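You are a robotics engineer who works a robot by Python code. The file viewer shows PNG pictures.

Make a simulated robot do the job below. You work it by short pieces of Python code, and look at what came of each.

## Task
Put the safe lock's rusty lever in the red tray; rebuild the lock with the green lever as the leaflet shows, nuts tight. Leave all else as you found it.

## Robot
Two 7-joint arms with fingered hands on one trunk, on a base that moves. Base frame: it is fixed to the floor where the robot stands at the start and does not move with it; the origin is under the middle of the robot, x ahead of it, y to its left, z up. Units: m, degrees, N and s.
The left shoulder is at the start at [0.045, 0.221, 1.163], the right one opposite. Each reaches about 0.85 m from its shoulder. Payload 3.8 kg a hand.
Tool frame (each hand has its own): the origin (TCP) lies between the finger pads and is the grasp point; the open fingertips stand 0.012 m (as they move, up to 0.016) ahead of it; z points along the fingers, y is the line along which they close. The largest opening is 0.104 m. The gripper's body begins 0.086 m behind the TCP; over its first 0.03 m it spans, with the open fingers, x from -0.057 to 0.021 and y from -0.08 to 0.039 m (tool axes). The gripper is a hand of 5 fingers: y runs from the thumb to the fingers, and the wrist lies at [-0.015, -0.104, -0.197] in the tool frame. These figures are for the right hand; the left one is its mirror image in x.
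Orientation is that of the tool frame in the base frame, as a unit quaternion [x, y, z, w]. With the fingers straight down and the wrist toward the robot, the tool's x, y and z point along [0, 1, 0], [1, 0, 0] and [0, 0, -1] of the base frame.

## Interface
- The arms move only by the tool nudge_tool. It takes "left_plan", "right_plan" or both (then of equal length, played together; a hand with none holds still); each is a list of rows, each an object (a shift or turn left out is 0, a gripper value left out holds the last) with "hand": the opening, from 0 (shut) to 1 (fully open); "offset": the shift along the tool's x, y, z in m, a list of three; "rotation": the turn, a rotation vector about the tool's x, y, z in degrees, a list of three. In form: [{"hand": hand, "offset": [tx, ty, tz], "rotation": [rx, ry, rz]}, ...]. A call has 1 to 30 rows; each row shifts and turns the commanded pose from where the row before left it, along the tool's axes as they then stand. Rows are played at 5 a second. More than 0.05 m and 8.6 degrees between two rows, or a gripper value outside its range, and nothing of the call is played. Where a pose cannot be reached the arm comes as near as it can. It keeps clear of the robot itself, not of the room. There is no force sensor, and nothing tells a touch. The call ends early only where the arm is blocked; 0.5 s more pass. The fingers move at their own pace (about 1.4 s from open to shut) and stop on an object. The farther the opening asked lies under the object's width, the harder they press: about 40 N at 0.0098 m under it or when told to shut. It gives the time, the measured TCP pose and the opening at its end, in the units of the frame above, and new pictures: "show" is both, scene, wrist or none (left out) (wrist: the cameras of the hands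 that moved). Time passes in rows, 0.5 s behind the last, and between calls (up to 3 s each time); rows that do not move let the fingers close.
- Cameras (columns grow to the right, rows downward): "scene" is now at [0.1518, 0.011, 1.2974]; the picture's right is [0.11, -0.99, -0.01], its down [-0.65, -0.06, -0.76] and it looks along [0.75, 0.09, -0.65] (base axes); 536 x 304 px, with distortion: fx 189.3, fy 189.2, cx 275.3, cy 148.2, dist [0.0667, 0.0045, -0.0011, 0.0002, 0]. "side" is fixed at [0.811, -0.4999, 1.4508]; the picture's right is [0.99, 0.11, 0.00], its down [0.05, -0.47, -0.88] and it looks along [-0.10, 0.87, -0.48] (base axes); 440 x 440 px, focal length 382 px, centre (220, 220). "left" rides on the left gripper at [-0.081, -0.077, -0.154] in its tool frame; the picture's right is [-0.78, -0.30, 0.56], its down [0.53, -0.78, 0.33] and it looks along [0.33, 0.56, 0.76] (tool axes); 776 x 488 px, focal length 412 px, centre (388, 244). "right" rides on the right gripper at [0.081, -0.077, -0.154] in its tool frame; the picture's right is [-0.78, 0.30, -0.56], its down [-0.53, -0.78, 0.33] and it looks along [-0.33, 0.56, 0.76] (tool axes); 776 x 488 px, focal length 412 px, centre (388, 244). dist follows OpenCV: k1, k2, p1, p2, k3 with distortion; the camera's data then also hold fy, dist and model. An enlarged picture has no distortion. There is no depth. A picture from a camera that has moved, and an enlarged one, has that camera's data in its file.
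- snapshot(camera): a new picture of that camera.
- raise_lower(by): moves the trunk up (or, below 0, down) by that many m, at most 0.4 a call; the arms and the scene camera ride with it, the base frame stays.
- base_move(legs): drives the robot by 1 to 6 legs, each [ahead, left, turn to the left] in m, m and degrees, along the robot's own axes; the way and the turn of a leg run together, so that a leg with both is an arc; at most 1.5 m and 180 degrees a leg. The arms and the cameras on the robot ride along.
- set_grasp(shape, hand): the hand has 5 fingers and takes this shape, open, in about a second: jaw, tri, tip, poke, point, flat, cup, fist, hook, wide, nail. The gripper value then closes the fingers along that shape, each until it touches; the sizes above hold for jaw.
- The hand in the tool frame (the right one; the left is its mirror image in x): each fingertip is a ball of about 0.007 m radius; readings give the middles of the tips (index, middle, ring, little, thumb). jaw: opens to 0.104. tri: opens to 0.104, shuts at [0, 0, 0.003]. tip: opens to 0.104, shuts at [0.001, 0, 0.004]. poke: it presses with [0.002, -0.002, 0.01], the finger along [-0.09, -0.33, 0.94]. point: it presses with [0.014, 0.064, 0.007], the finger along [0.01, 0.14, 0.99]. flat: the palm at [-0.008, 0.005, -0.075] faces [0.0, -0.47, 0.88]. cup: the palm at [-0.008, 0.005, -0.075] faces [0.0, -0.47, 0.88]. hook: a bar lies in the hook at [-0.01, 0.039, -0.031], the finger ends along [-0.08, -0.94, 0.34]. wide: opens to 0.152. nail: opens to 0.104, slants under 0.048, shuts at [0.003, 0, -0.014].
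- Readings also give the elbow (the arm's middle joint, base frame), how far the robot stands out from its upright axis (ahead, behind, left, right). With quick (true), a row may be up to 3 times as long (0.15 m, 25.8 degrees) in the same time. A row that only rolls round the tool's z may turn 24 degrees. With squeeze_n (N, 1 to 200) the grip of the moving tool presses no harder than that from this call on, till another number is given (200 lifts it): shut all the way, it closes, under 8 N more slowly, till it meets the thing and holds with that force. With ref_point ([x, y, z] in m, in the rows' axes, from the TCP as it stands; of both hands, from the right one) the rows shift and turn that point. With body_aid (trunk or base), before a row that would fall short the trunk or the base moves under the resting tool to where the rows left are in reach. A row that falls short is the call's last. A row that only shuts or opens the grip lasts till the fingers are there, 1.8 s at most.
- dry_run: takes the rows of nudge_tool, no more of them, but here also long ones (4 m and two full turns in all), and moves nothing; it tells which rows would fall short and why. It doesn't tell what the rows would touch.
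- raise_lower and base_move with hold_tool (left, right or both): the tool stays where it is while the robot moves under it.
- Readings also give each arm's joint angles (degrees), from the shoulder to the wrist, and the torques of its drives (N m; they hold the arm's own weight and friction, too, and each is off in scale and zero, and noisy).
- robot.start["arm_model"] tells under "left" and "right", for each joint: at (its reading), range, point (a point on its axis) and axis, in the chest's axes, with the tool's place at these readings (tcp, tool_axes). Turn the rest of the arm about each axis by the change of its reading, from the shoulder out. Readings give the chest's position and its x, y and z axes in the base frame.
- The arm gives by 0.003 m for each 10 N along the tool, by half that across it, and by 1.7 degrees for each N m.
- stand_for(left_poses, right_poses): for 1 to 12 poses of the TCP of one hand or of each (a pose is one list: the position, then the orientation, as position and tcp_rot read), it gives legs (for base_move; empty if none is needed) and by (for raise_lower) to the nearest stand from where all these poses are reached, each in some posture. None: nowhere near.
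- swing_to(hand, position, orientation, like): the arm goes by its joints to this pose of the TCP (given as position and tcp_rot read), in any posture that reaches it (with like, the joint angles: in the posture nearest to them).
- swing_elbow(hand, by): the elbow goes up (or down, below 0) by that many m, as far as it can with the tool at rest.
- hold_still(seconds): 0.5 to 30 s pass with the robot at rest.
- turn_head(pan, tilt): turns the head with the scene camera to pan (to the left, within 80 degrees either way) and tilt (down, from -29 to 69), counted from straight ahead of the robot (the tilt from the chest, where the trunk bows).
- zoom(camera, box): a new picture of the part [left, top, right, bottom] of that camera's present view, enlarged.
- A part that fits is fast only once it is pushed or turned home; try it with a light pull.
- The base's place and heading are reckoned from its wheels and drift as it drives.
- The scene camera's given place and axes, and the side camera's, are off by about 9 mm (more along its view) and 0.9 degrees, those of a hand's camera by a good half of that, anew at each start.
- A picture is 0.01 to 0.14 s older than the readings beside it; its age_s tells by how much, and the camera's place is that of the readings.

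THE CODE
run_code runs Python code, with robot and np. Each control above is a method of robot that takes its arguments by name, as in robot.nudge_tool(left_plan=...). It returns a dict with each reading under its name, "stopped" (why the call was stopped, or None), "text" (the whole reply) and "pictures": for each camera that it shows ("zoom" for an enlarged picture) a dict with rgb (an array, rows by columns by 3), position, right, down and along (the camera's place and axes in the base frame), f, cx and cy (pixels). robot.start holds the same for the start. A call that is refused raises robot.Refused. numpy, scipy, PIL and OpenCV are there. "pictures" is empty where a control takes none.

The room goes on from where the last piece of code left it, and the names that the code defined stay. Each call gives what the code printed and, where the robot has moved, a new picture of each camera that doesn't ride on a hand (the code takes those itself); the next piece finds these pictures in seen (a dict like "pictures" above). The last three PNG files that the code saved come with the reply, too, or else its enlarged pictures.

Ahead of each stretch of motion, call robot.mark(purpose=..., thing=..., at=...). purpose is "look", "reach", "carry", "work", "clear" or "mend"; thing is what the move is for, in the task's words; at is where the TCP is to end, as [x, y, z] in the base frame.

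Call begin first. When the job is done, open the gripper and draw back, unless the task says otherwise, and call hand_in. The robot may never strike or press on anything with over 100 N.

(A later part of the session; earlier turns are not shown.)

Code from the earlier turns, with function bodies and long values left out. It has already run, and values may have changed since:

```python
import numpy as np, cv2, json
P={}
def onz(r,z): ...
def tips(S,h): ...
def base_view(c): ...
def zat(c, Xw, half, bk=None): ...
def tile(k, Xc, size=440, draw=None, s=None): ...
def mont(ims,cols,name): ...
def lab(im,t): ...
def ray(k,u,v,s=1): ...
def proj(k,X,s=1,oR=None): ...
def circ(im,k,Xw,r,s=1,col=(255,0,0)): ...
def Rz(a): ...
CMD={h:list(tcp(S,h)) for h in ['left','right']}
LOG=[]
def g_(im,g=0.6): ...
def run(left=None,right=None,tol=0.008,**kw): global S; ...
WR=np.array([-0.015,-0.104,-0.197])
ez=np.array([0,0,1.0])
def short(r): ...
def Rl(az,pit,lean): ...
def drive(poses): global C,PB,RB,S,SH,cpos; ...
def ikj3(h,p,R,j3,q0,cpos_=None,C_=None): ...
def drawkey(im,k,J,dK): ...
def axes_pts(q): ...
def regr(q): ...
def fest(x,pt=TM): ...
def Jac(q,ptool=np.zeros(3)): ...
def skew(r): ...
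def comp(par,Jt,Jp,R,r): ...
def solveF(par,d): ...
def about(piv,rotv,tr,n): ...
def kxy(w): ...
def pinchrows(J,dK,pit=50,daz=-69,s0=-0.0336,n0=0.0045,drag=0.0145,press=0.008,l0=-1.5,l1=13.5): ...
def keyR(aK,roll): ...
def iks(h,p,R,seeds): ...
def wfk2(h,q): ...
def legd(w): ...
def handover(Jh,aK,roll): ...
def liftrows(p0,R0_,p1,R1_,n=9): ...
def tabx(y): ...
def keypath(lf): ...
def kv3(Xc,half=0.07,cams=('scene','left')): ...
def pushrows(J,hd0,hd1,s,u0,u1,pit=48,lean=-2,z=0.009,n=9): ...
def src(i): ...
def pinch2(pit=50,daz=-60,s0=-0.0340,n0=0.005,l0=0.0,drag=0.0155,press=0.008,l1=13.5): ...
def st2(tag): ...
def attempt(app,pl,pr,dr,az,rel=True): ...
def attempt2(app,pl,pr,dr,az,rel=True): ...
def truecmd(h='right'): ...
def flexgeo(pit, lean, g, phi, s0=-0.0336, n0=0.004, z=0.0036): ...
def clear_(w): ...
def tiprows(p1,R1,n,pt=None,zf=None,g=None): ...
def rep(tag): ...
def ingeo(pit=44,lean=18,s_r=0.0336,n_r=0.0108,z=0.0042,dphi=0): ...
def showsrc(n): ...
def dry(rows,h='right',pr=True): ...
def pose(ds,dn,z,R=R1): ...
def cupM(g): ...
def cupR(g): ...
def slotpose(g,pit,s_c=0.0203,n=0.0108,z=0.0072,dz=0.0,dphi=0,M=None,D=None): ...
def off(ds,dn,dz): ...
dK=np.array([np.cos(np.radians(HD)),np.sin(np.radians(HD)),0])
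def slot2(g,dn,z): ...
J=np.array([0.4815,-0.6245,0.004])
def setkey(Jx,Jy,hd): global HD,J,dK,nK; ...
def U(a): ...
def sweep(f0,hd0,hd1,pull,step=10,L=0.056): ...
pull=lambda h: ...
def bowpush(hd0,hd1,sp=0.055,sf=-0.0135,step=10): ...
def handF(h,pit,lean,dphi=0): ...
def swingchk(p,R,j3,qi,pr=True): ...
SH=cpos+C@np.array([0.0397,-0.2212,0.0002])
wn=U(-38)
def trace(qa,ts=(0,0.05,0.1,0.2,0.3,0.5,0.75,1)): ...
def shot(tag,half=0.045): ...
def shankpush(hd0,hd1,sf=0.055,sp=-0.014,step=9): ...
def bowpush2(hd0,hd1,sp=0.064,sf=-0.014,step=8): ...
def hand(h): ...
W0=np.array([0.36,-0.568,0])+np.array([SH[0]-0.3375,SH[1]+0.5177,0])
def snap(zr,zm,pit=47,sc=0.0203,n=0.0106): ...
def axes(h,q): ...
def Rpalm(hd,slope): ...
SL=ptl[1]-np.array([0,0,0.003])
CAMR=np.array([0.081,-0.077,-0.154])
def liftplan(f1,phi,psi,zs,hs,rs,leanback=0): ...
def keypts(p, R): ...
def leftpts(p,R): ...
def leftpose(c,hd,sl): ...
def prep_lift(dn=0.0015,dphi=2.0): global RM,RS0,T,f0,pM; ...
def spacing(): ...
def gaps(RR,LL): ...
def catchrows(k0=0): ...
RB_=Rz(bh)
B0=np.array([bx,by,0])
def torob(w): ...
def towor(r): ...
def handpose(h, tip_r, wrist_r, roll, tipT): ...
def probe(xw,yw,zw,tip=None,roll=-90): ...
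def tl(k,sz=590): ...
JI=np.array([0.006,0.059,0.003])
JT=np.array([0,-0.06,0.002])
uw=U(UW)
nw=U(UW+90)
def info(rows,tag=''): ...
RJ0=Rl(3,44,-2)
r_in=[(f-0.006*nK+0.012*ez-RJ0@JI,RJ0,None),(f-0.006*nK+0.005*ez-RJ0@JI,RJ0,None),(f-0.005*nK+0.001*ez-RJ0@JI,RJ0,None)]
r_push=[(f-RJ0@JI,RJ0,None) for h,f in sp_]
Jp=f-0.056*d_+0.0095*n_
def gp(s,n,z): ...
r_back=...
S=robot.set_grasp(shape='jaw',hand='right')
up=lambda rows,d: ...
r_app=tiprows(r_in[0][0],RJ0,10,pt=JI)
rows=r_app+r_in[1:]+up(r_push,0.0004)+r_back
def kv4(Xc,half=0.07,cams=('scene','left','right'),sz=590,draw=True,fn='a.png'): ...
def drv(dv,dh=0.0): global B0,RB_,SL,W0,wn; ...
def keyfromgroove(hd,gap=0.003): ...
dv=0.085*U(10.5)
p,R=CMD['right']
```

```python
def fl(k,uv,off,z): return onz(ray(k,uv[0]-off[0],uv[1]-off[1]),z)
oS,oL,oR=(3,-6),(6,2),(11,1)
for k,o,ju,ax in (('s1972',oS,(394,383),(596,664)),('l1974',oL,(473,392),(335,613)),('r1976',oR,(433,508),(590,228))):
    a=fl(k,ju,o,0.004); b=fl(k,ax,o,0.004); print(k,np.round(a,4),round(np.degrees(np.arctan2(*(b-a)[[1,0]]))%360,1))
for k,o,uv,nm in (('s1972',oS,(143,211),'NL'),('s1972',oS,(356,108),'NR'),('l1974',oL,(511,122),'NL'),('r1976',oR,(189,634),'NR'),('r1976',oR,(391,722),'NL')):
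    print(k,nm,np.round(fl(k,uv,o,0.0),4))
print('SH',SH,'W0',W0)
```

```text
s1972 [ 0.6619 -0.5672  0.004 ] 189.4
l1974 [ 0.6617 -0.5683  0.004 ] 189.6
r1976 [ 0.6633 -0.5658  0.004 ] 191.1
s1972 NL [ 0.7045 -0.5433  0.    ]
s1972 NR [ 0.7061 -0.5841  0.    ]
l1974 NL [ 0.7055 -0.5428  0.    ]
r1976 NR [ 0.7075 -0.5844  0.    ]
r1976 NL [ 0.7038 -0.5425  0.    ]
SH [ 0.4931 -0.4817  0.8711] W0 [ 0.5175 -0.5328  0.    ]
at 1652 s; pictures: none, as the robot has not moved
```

```python
setkey(0.6622,-0.5671,189.7)
JI=np.array([0.0062,0.0584,0.0033]); JM=np.array([-0.0109,0.0588,0.0039]); JG=(JI+JM)/2
CMD['right']=list(truecmd()); p0,R0_=CMD['right']; print('cmd tips',p0+R0_@JM,'meas',tips(S,'right')[1])
piv=J-0.014*dK; tip1=piv+0.0825*U(183.5); lat=(tip1-(J+0.0685*dK))@nw; print('lat',lat,tip1)
RP0=Rl(3.5,45,1.5)
def mp(back,side,z,R=RP0): x=tip1-back*uw+side*nw; x[2]=z; return (x-R@JM,R,None)
dz=0.0093-(p0+R0_@JM)[2]
rows=[(p0+dz*ez+0.002*nw-0.0005*uw,R0_,None),(p0+dz*ez+0.0055*nw-0.001*uw,R0_,None),(p0+dz*ez+(lat+0.0005)*nw-0.001*uw,R0_,None),(p0+(dz+0.0005)*ez+(lat+0.0003)*nw-0.005*uw,R0_,None),
      mp(0.008,0.0082,0.0103,R0_),mp(0.0125,0.005,0.010),mp(0.013,0.0012,0.0095),mp(0.0115,0.0007,0.009)]
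print(short(dry(rows,pr=False)))
WPK=tip1+(0.7056-tip1[0])/uw[0]*uw; WPK[2]=0; print('WPK',WPK)
ALK=0.101
def fc(al,pre,up=0.0):
    t=np.radians(al); E=WPK-uw*0.004*np.sin(t)+ez*0.004*np.cos(t); return E+(ALK-pre)*(-np.cos(t)*uw+np.sin(t)*ez)+up*(np.sin(t)*uw+np.cos(t)*ez)
def JMo(op): return np.array([-0.0109,0.0068+op/2,0.0039])
def prow(al,pre,pit,op=None,side=0.0007,lean=1.5,az=3.5,up=0.0045):
    R=Rl(az,pit,lean); return (fc(al,pre,up)+side*nw-R@JMo(0.104 if op is None else op),R,None if op is None else op/0.104)
test=[prow(0,0.003,45),prow(10,0.003,51),prow(26,0.003,58),prow(40,0.0025,64),prow(44,0.0025,66,0.07),prow(50,0.0025,68,0.07),prow(52,0.01,66,0.03)]
for r in test:
    w=r[0]+r[1]@WR; q,e=ikj3('right',r[0],r[1],16,np.array(S['right_joint angles'])); op=0.104*(r[2] or 1)
    print(np.round(w,3),round(float(np.linalg.norm(w-SH)),4),int((w-W0)@wn*1000),np.round(q).astype(int),'thumb',np.round(r[0]+r[1]@np.array([0,-0.007-op/2,0.002]),3))
print(short(dry(rows+test,pr=False)))
```

```text
cmd tips [ 0.6    -0.5703  0.0092] meas [ 0.5997 -0.5688  0.0102]
lat 0.008909946845746818 [ 0.5937 -0.5698  0.004 ]
OK
WPK [ 0.7056 -0.5629  0.    ]
[ 0.58  -0.559  0.265] 0.6167 65 [ 24   4  16  28  24 -15 146] thumb [ 0.69  -0.572  0.093]
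[ 0.555 -0.561  0.278] 0.6014 46 [ 14   3  16  41  33 -14 139] thumb [ 0.682 -0.572  0.118]
[ 0.533 -0.562  0.295] 0.5832 30 [  7   1  16  52  48 -12 125] thumb [ 0.679 -0.572  0.152]
[ 0.521 -0.563  0.304] 0.5736 21 [  3   1  16  57  72 -11 102] thumb [ 0.681 -0.572  0.177]
[ 0.511 -0.564  0.289] 0.5879 14 [  6   1  16  50 107 -11  67] thumb [ 0.668 -0.573  0.152]
[ 0.511 -0.565  0.291] 0.5861 14 [  5   1  16  51 114 -12  60] thumb [ 0.673 -0.573  0.16 ]
[ 0.517 -0.564  0.273] 0.6039 19 [ 12   3  16  40 125 -13  48] thumb [ 0.667 -0.574  0.118]
OK
at 1652 s; pictures: scene, side
```

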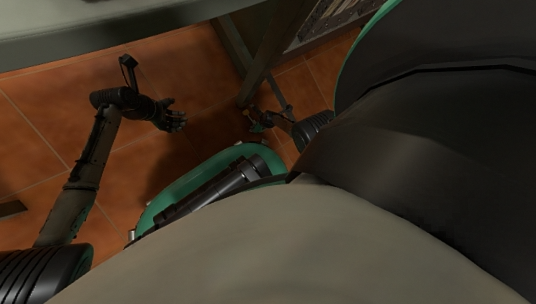

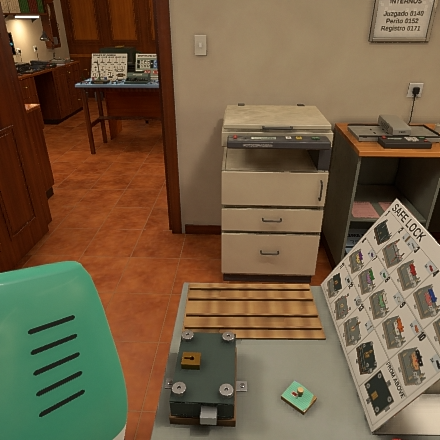

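```python
robot.mark(purpose='mend',thing='key',at=[float(a) for a in rows[-1][0]])
run(right=rows); setkey(*(piv+0.014*U(183.5))[:2],183.5); st2('line')
print(kv4(J+0.025*dK,0.07,sz=880)); print(kv4(tip1-0.004*uw+0.002*ez,0.022,sz=590,fn='b.png'))
```

```text
right t=1654.3 cmd=[ 0.6215 -0.5771  0.0536] err_mm=[0.5 1.  1.2] err_deg=[0.22 0.12 0.01] w=0.0958 q=[18.7, 4.0, 14.2, 32.7, 25.7, -15.4, 146.8] tq=[0.31, 3.21, 1.71, 1.82, -0.05, 0.31, 0.02] stopped=None
line tool mid [-0.0098, 0.0596, 0.0046] ring [-0.0274, 0.0601, 0.0] sp 18.2 | mid (79.6, -0.7, 9.3) ring (83.2, -18.4, 11.8) | lean 1.3 pitch 44.9
['s1978', 'l1980', 'r1982']
['s1984', 'l1986', 'r1988']
at 1657 s; pictures: scene, side, a.png, b.png
```

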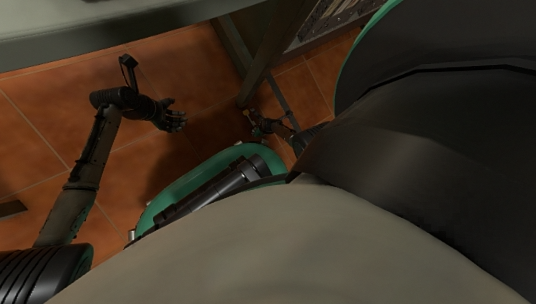

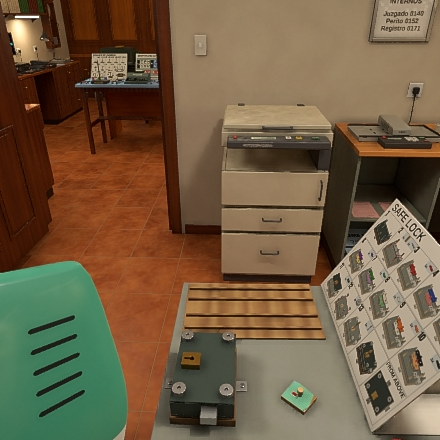

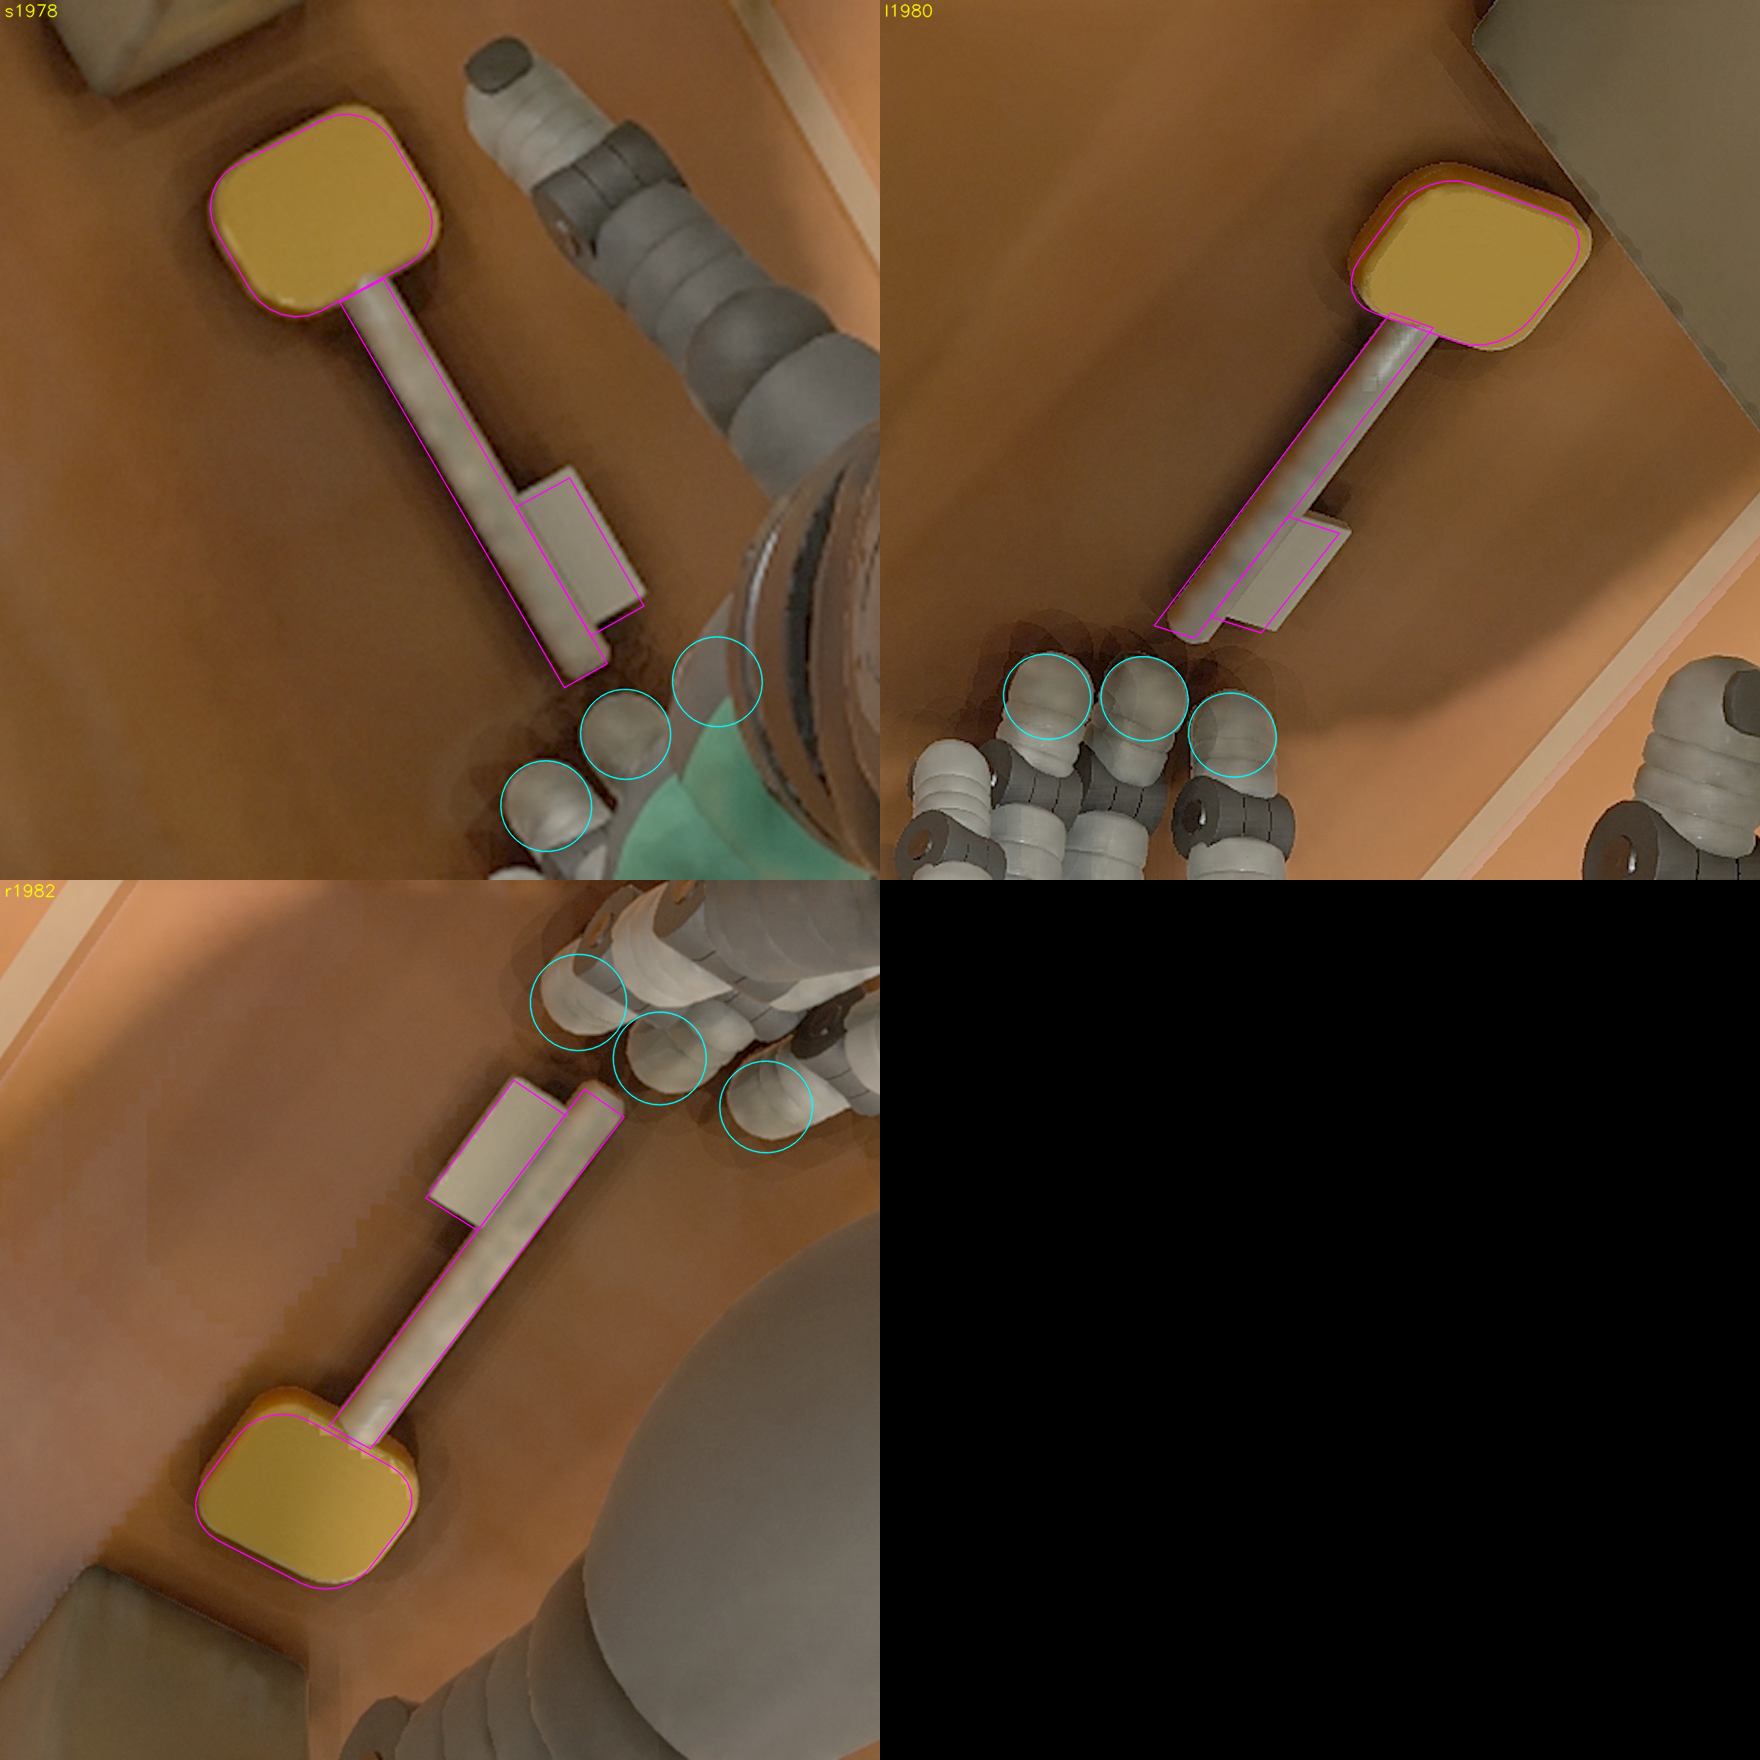

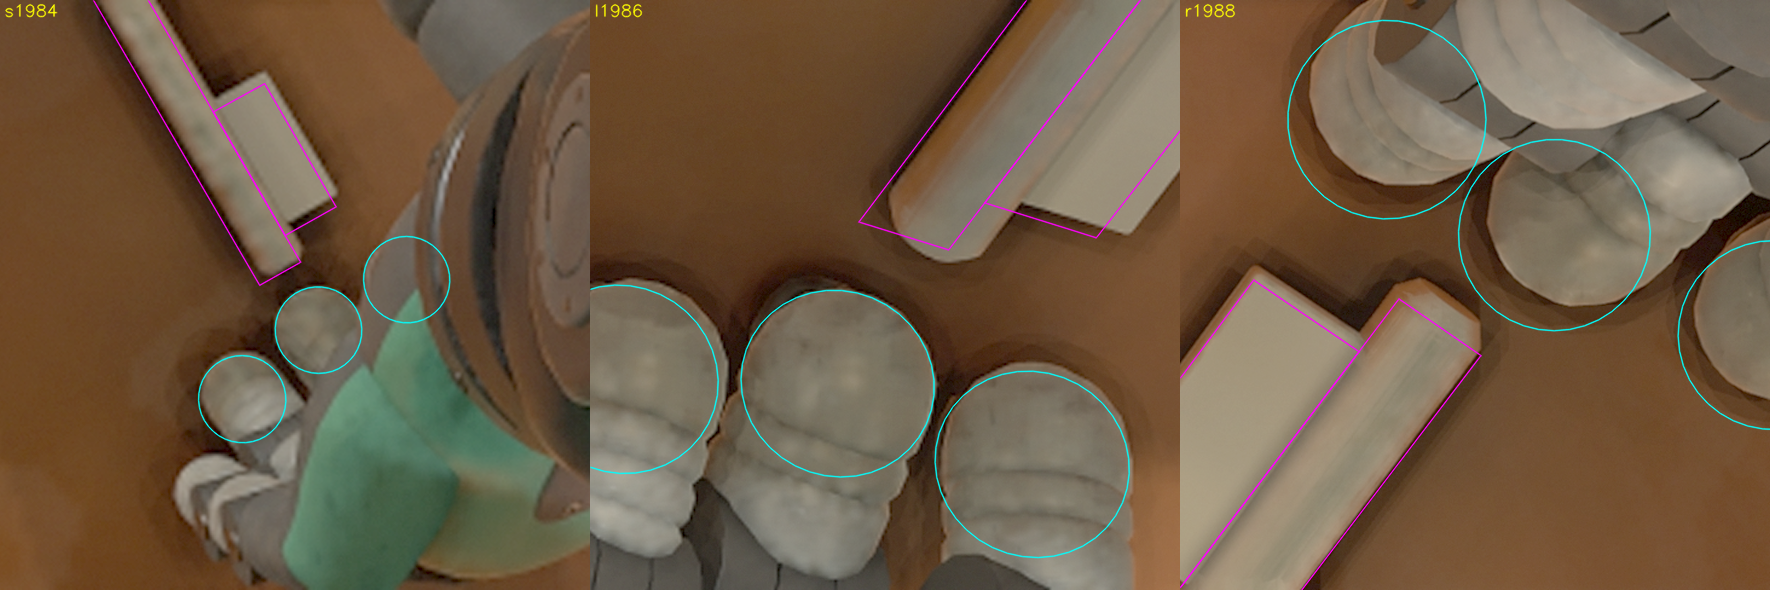

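```python
print(fest(LOG[-1],JM)[1])
ALK=0.1003; SD=-0.0004
rows=[prow(0.15,pre,45,side=SD) for pre in (-0.0195,-0.016,-0.011,-0.006,-0.002)]+[prow(-0.15,0.001,45,side=SD),prow(-0.45,0.003,45,side=SD),prow(-0.4,0.0038,45.3,side=SD)]
rows+=[prow(a,0.0038,pt_,side=SD) for a,pt_ in ((0.5,46),(2.0,47.2),(4.2,48.5),(7,50),(9.7,51.3),(11.4,52),(12,52.2))]
print(np.round(rows[0][0]-CMD['right'][0],4)); sh_=short(dry(rows,pr=False)); assert sh_=='OK',sh_
robot.mark(purpose='mend',thing='key',at=[float(a) for a in rows[-1][0]])
run(right=rows)
def keyfr(al,yaw=0.0,dn=0.0):
    t=np.radians(al); E=WPK-uw*0.004*np.sin(t)+ez*0.004*np.cos(t)+dn*nw; a=-np.cos(t)*uw+np.sin(t)*ez; m=np.sin(t)*uw+np.cos(t)*ez
    a2=a*np.cos(np.radians(yaw))+nw*np.sin(np.radians(yaw)); b=np.cross(m,a2); return E+0.0255*a2,a2,b,m
def drawk3(im,k,fr,col=(255,0,255),off=(0,0)):
    J_,a,b,m=fr; polys=[[J_+s*a+n*b for s,n in ((0,-.004),(.0685,-.004),(.0685,.004),(0,.004))],[J_+s*a+n*b+.0015*m for s,n in ((.0405,.004),(.0405,.014),(.0635,.014),(.0635,.004))],
      [J_+s*a+n*b+.004*m for s,n in ((0,-.0085),(-.0022,-.0138),(-.0075,-.016),(-.018,-.016),(-.0233,-.0138),(-.0255,-.0085),(-.0255,.0085),(-.0233,.0138),(-.018,.016),(-.0075,.016),(-.0022,.0138),(0,.0085))],
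      [J_+.0685*a+.004*(np.cos(x)*b+np.sin(x)*m) for x in np.linspace(0,2*np.pi,17)[:-1]]]
    for pl in polys:
        uv=np.array([proj(k,w)[:2] for w in pl])+off; cv2.polylines(im,[np.round(uv*16).astype(np.int32)],True,col,1,cv2.LINE_AA,4)
def pview(al,yaw=0.0,dn=-0.001):
    T=tips(S,'right'); fr=keyfr(al,yaw,dn); J_,a,b,m=fr; tp=J_+0.0685*a; ims=[]; ks=[]
    for Xc,half in ((J_+0.028*a,0.07),(tp+0.002*a,0.022)):
        for c in ('scene','left','right'):
            kk=zat(c,Xc,half); im=np.ascontiguousarray(g_(tile(kk,None,590),0.5)); lab(im,kk); drawk3(im,kk,fr)
            for i in (0,1,2): circ(im,kk,T[i],0.0065,1,(0,255,255))
            ims.append(im); ks.append(kk)
    mont(ims,3,'a.png'); v=T[1]-tp; print('tips',S['right_fingertips'],'\nmiddle rel. end: axial %.1f bit-side %.1f up %.1f'%(v@a*1000,v@b*1000,v@m*1000),'F',fest(LOG[-1],np.array(S['right_fingertips'][1]))[1],ks)
pview(12)
```

```text
[-1.4  0.8 10.4]
[ 0.0039 -0.0009 -0.0002]
right t=1662.2 cmd=[ 0.645  -0.5767  0.0775] err_mm=[-1.1  0.4 -0.9] err_deg=[ 0.13  0.64 -0.2 ] w=0.0961 q=[13.0, 3.9, 12.6, 42.9, 33.8, -13.7, 142.0] tq=[2.03, 4.38, 2.02, 6.3, 0.2, 1.71, 0.1] stopped=None
tips [[0.0067, 0.0579, 0.0029], [-0.0112, 0.0606, 0.0042], [-0.0274, 0.0601, 0.0], [-0.0434, 0.0571, -0.0187], [-0.0008, -0.0581, 0.0021]] 
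middle rel. end: axial 4.5 bit-side -1.6 up 1.9 F [ -2.4   0.2 -13. ] ['s1990', 'l1992', 'r1994', 's1996', 'l1998', 'r2000']
at 1663 s; pictures: scene, side, a.png
```

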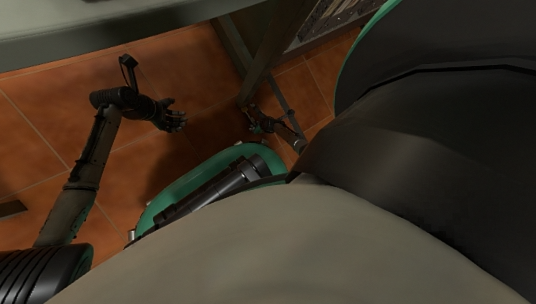

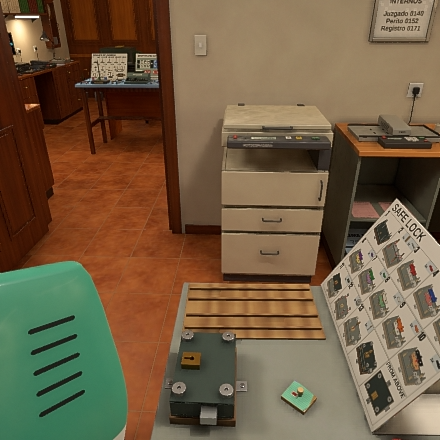

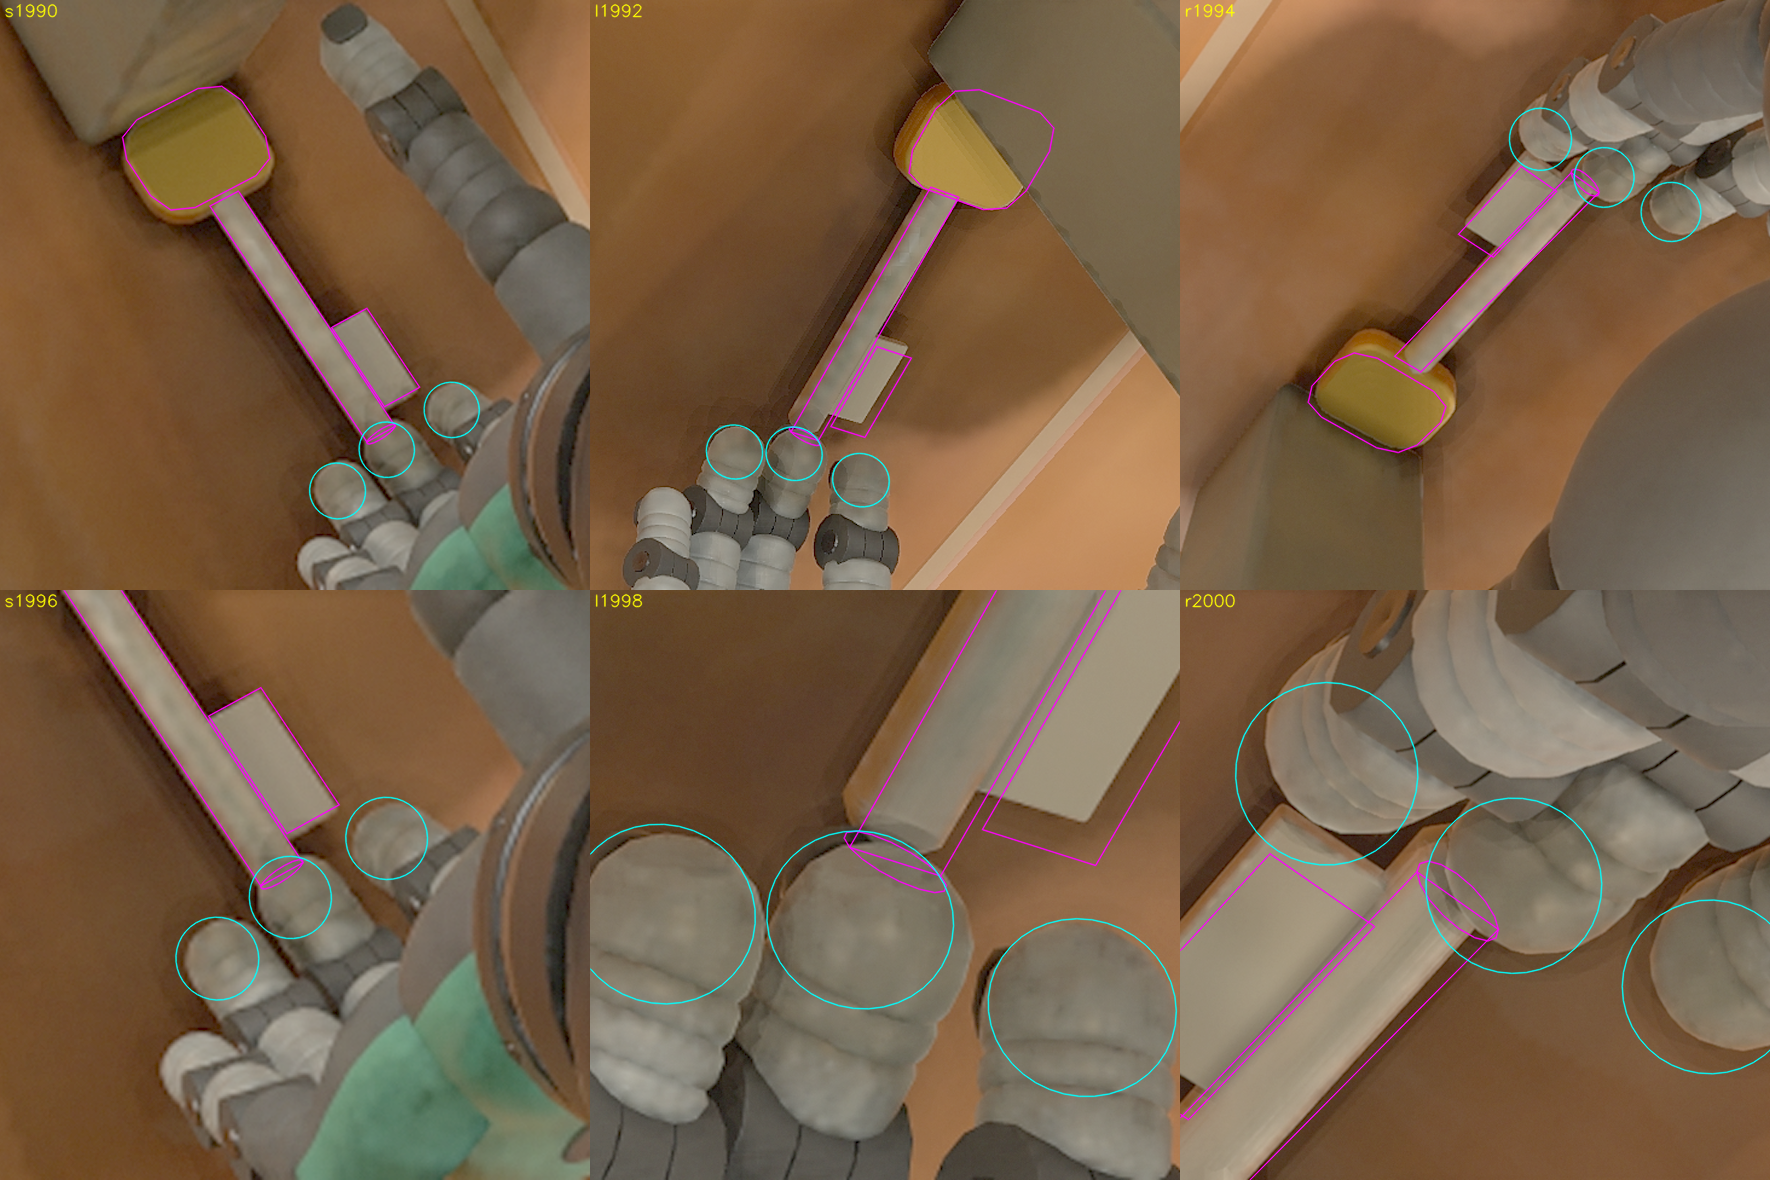

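```python
seq=[(13,52.8),(15.3,54),(18.5,55.6),(22,57.3),(25.5,59),(29,60.7),(32,62.1),(34.5,63.3),(36,64)]
def lw(a): return dict(lean=float(np.interp(a,[12,36,46],[1.5,-2.5,-4])),az=float(np.interp(a,[12,36,46],[3.5,5.5,6.5])))
rows=[prow(a,np.interp(a,[12,36],[0.0038,0.0036]),pt_,side=SD,**lw(a)) for a,pt_ in seq]
sh_=short(dry(rows,pr=False)); assert sh_=='OK',sh_
robot.mark(purpose='mend',thing='key',at=[float(a) for a in rows[-1][0]])
run(right=rows); pview(37)
```

```text
right t=1668.5 cmd=[ 0.6513 -0.5792  0.1177] err_mm=[-5.4  1.2 -1.4] err_deg=[0.2  1.17 0.07] w=0.0939 q=[7.2, 26.7, -30.3, 53.4, 74.0, 6.5, 147.9] tq=[3.28, 6.61, 4.77, 5.0, -0.37, 2.25, 0.07] stopped=None
tips [[0.0067, 0.0579, 0.0029], [-0.0118, 0.0525, 0.0051], [-0.0274, 0.0601, 0.0], [-0.0434, 0.0571, -0.0187], [-0.0008, -0.0581, 0.0021]] 
middle rel. end: axial 7.2 bit-side -3.1 up 4.7 F [-4.7  0.4 -7.5] ['s2002', 'l2004', 'r2006', 's2008', 'l2010', 'r2012']
at 1669 s; pictures: scene, side, a.png
```

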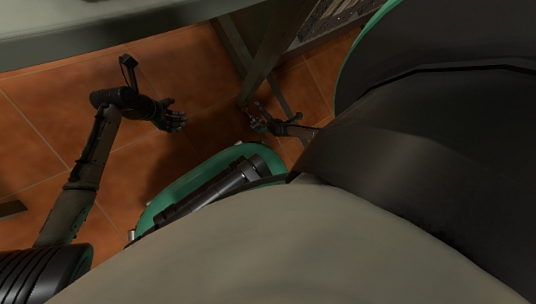

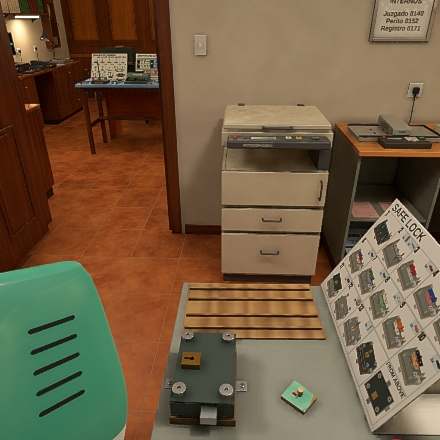

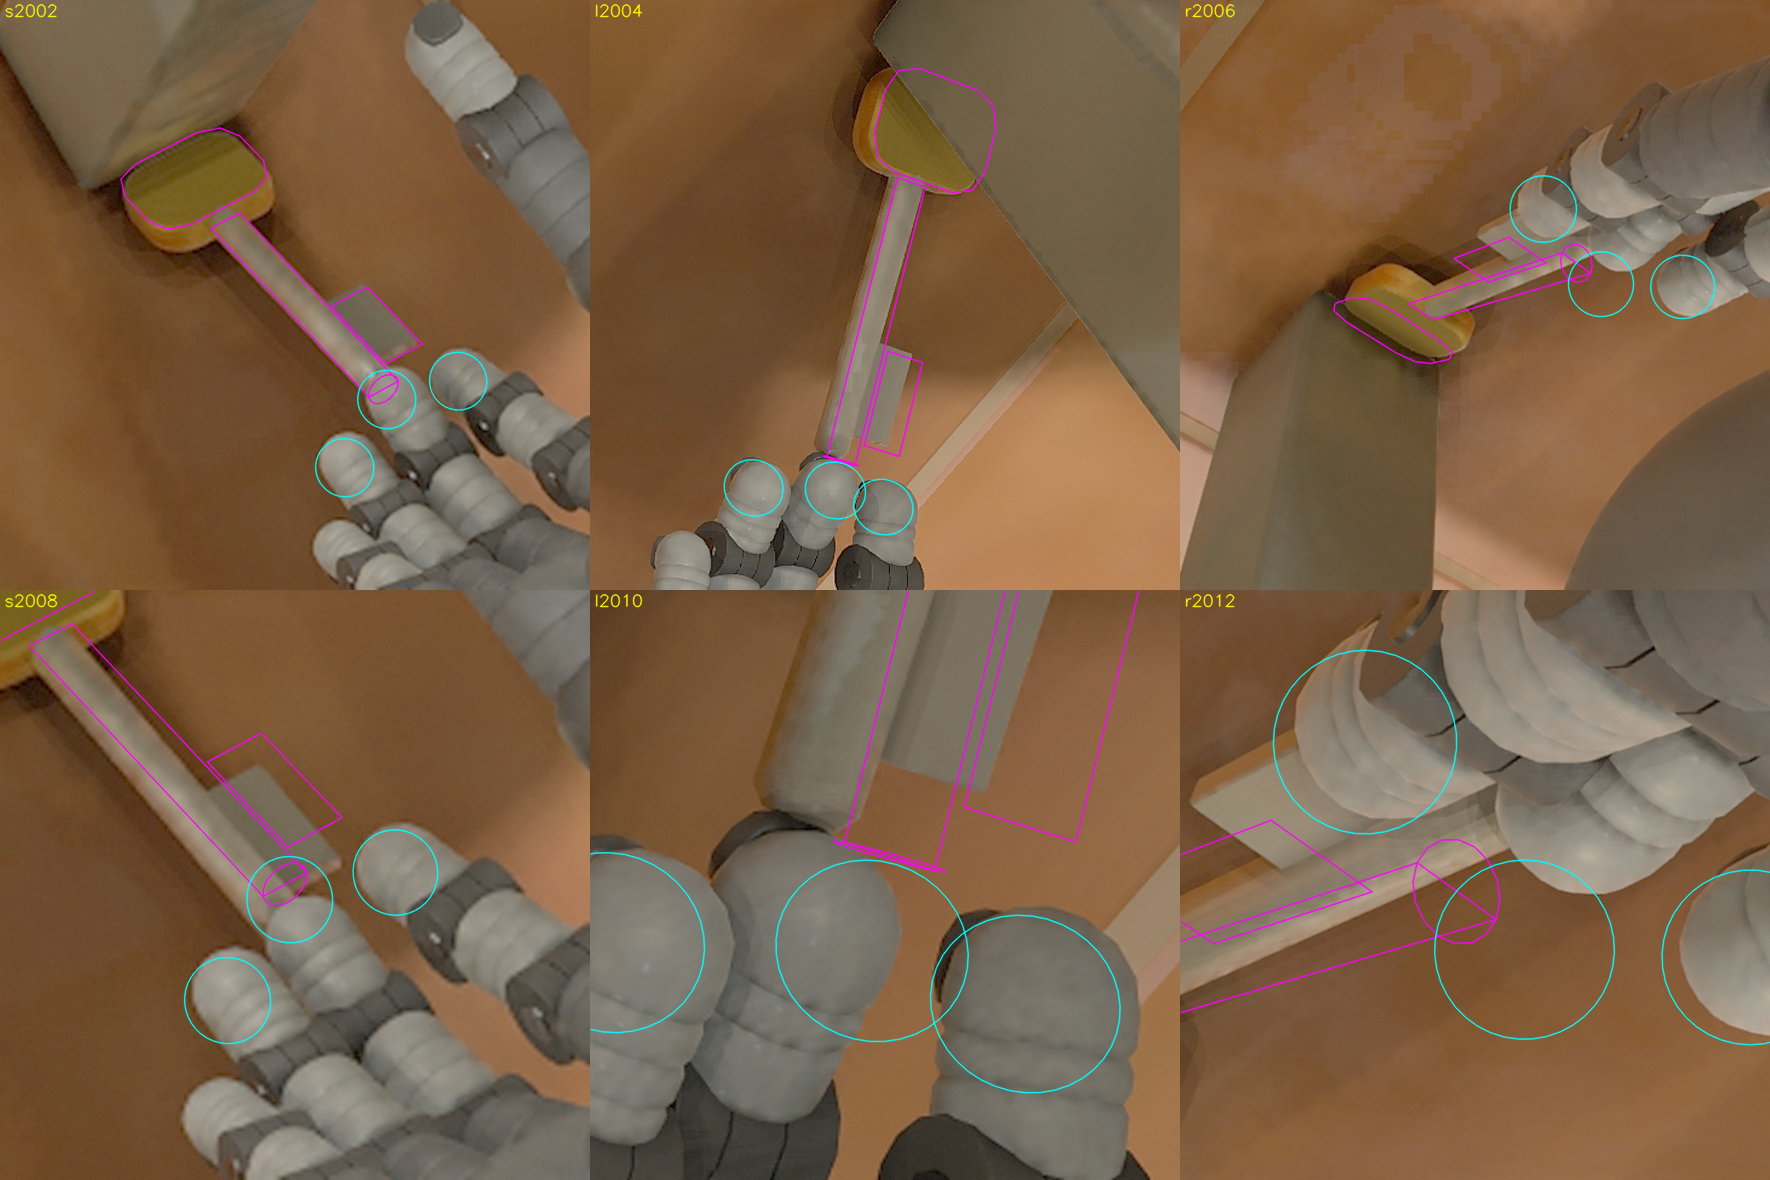

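```python
fr=keyfr(35,0,-0.001); tp=fr[0]+0.0685*fr[1]; ims=[]
for c in ('left','right'):
    bk=base_view(c); out=[]
    for i in range(8):
        kk=zat(c,tp,0.022,bk); out.append((P[kk].get('age_s'),kk))
    print(c,out)
    for a,kk in sorted(out,key=lambda x:-(x[0] or 0)):
        im=np.ascontiguousarray(g_(tile(kk,None,440),0.5)); cv2.putText(im,str(a),(5,20),0,0.6,(255,255,0),2); ims.append(im)
mont(ims,4,'a.png'); print(P[kk].keys())
```

```text
left [(0.04, 'l2014'), (0.044, 'l2015'), (0.037, 'l2016'), (0.041, 'l2017'), (0.034, 'l2018'), (0.028, 'l2019'), (0.041, 'l2020'), (0.035, 'l2021')]
right [(0.025, 'r2023'), (0.038, 'r2024'), (0.032, 'r2025'), (0.025, 'r2026'), (0.039, 'r2027'), (0.042, 'r2028'), (0.046, 'r2029'), (0.026, 'r2030')]
dict_keys(['position', 'right', 'down', 'along', 'f', 'cx', 'cy', 'age_s', 'rgb'])
at 1674 s; pictures: a.png
```

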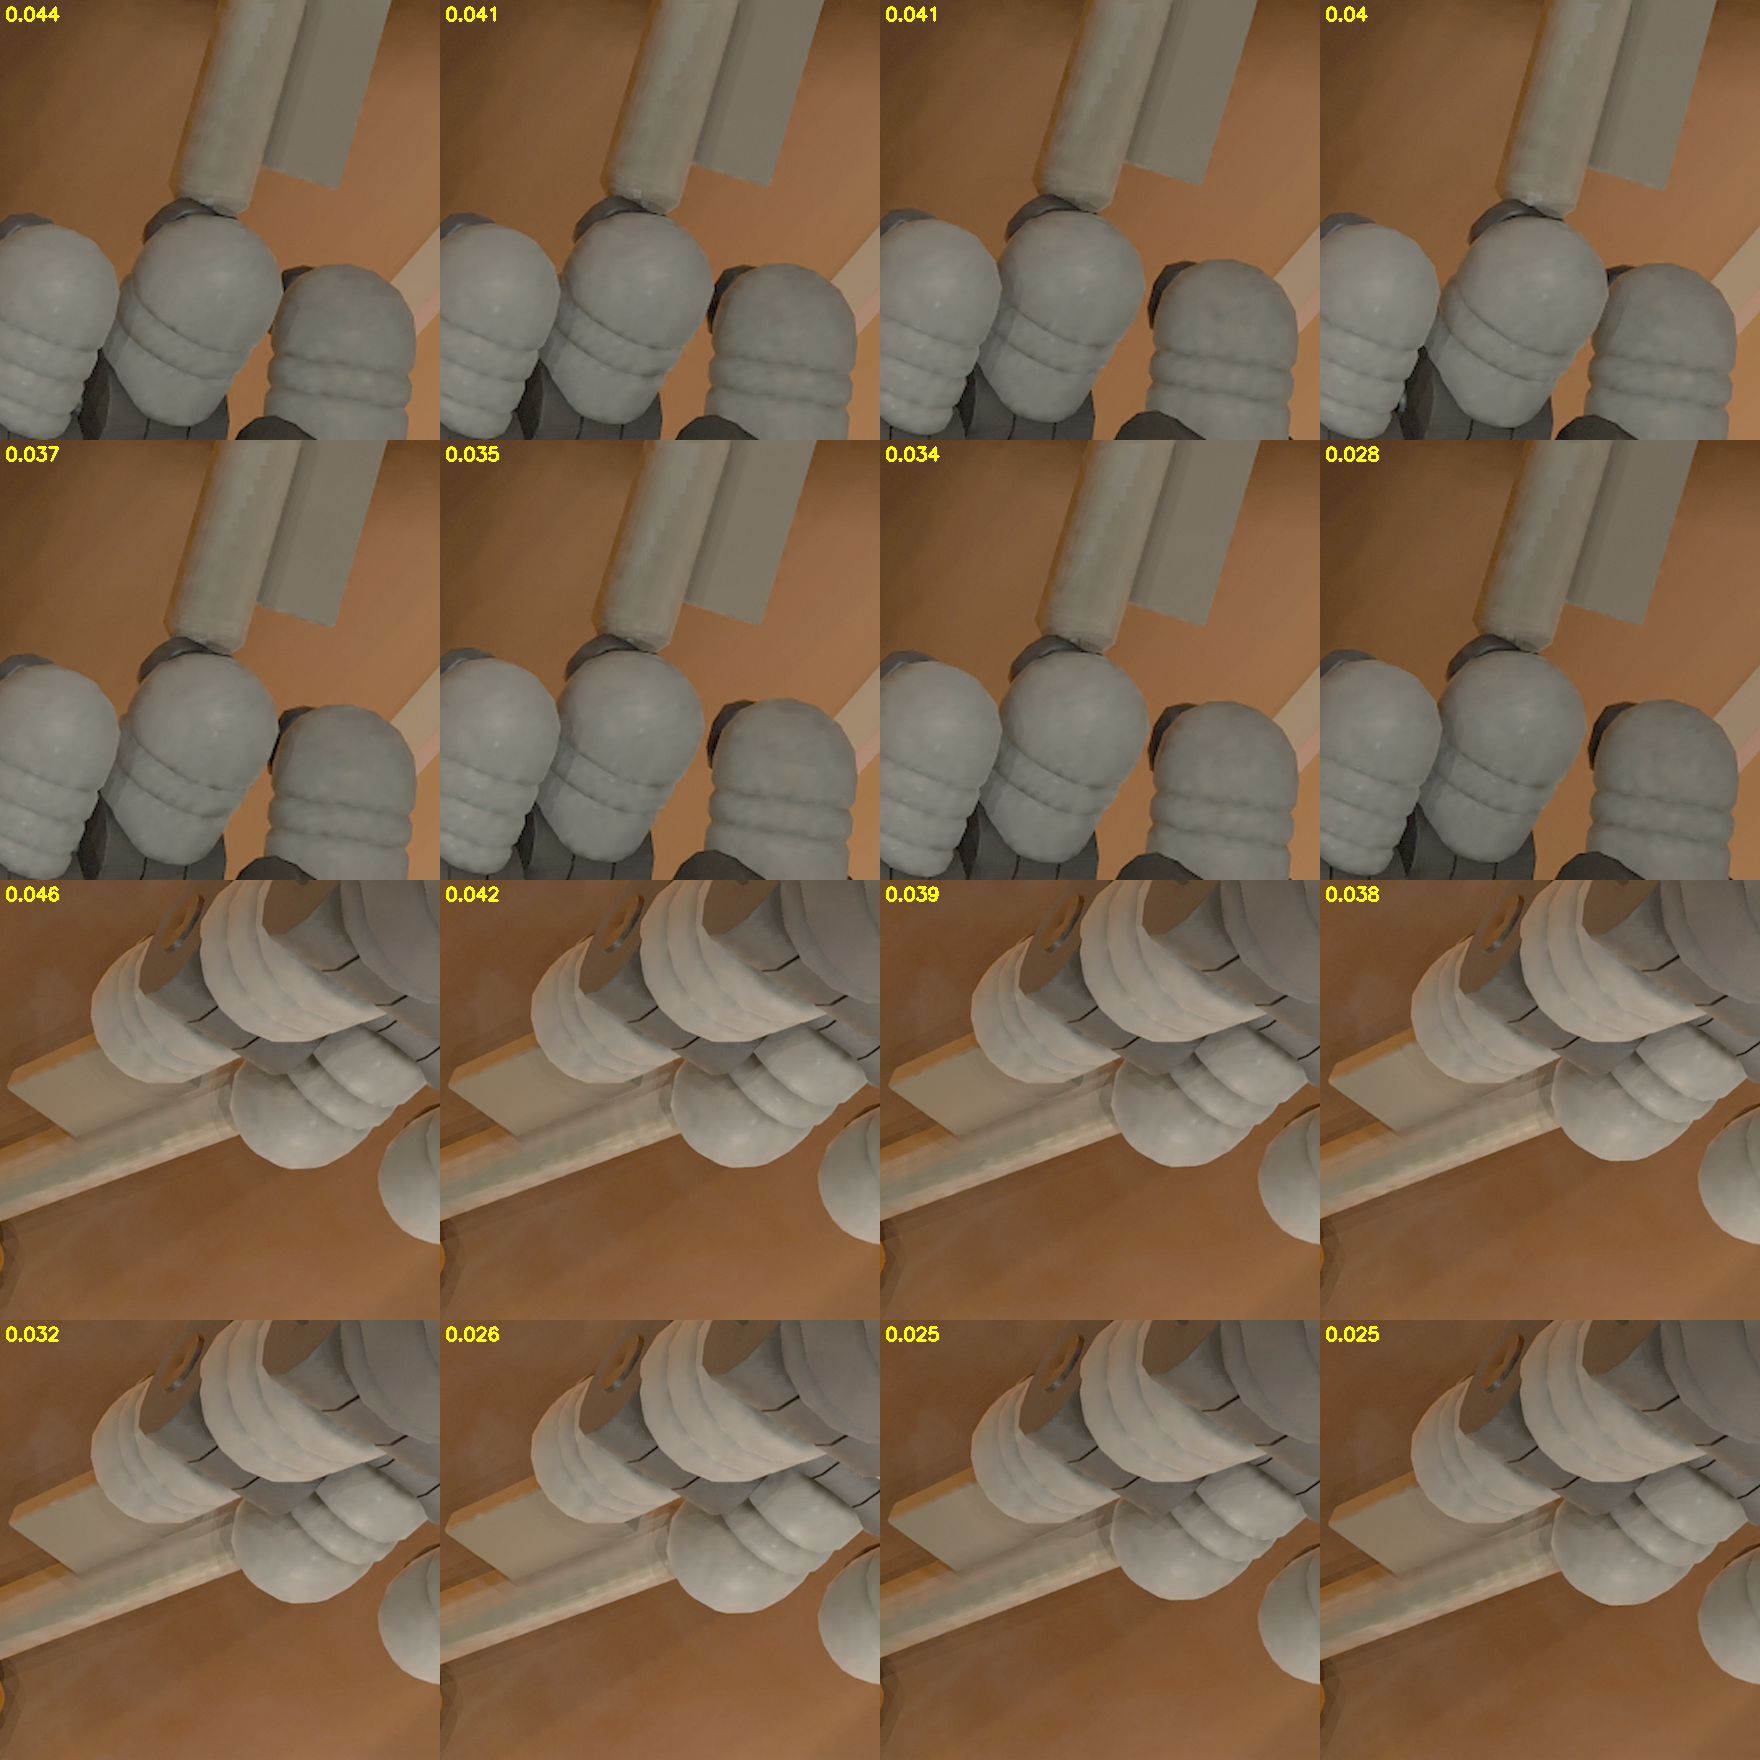

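```python
seq=[(36.6,0.100),(37.6,0.0955),(38.8,0.091),(40,0.0865),(41.2,0.082),(42.4,0.0775),(43.4,0.073),(44,0.069)]
rows=[prow(a,np.interp(a,[36,44],[0.0033,0.003]),np.interp(a,[36,44],[64,65.5]),op,side=SD-0.0004,**lw(a)) for a,op in seq]
sh_=short(dry(rows,pr=False)); assert sh_=='OK',sh_
robot.mark(purpose='mend',thing='key',at=[float(a) for a in rows[-1][0]])
run(right=rows,tol=0.015)
def pview(al,yaw=0.0,dn=-0.001):
    T=tips(S,'right'); fr=keyfr(al,yaw,dn); J_,a,b,m=fr; tp=J_+0.0685*a; ims=[]; ks=[]
    for c in ('scene','left','right'):
        kk=zat(c,J_+0.05*a,0.05); im=np.ascontiguousarray(g_(tile(kk,None,880),0.5)); lab(im,kk); drawk3(im,kk,fr)
        for i in (0,1,2,4): circ(im,kk,T[i],0.0065,1,(0,255,255))
        ims.append(im); ks.append(kk)
    mont(ims,2,'a.png'); v=T[1]-tp; print('tips',S['right_fingertips'],'\nmiddle rel. end: axial %.1f bit-side %.1f up %.1f'%(v@a*1000,v@b*1000,v@m*1000),'F',fest(LOG[-1],np.array(S['right_fingertips'][1]))[1],ks)
pview(45)
```

```text
right t=1678.7 cmd=[ 0.6511 -0.5798  0.1121] err_mm=[ 0.1 -0.2 -1.3] err_deg=[0.17 0.01 0.43] w=0.0646 q=[13.9, 30.2, -46.0, 47.6, 67.8, 14.8, 166.3] tq=[-1.17, 6.73, 2.75, 1.98, -0.12, 0.69, 0.02] stopped=None
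tips [[0.0059, 0.04, 0.004], [-0.0113, 0.0399, 0.0036], [-0.0275, 0.0438, 0.0], [-0.0434, 0.0437, -0.013], [-0.0004, -0.0383, 0.0025]] 
middle rel. end: axial 3.3 bit-side -0.3 up 3.2 F [ 0.3  0.5 -0.9] ['s2032', 'l2034', 'r2036']
at 1679 s; pictures: scene, side, a.png
```

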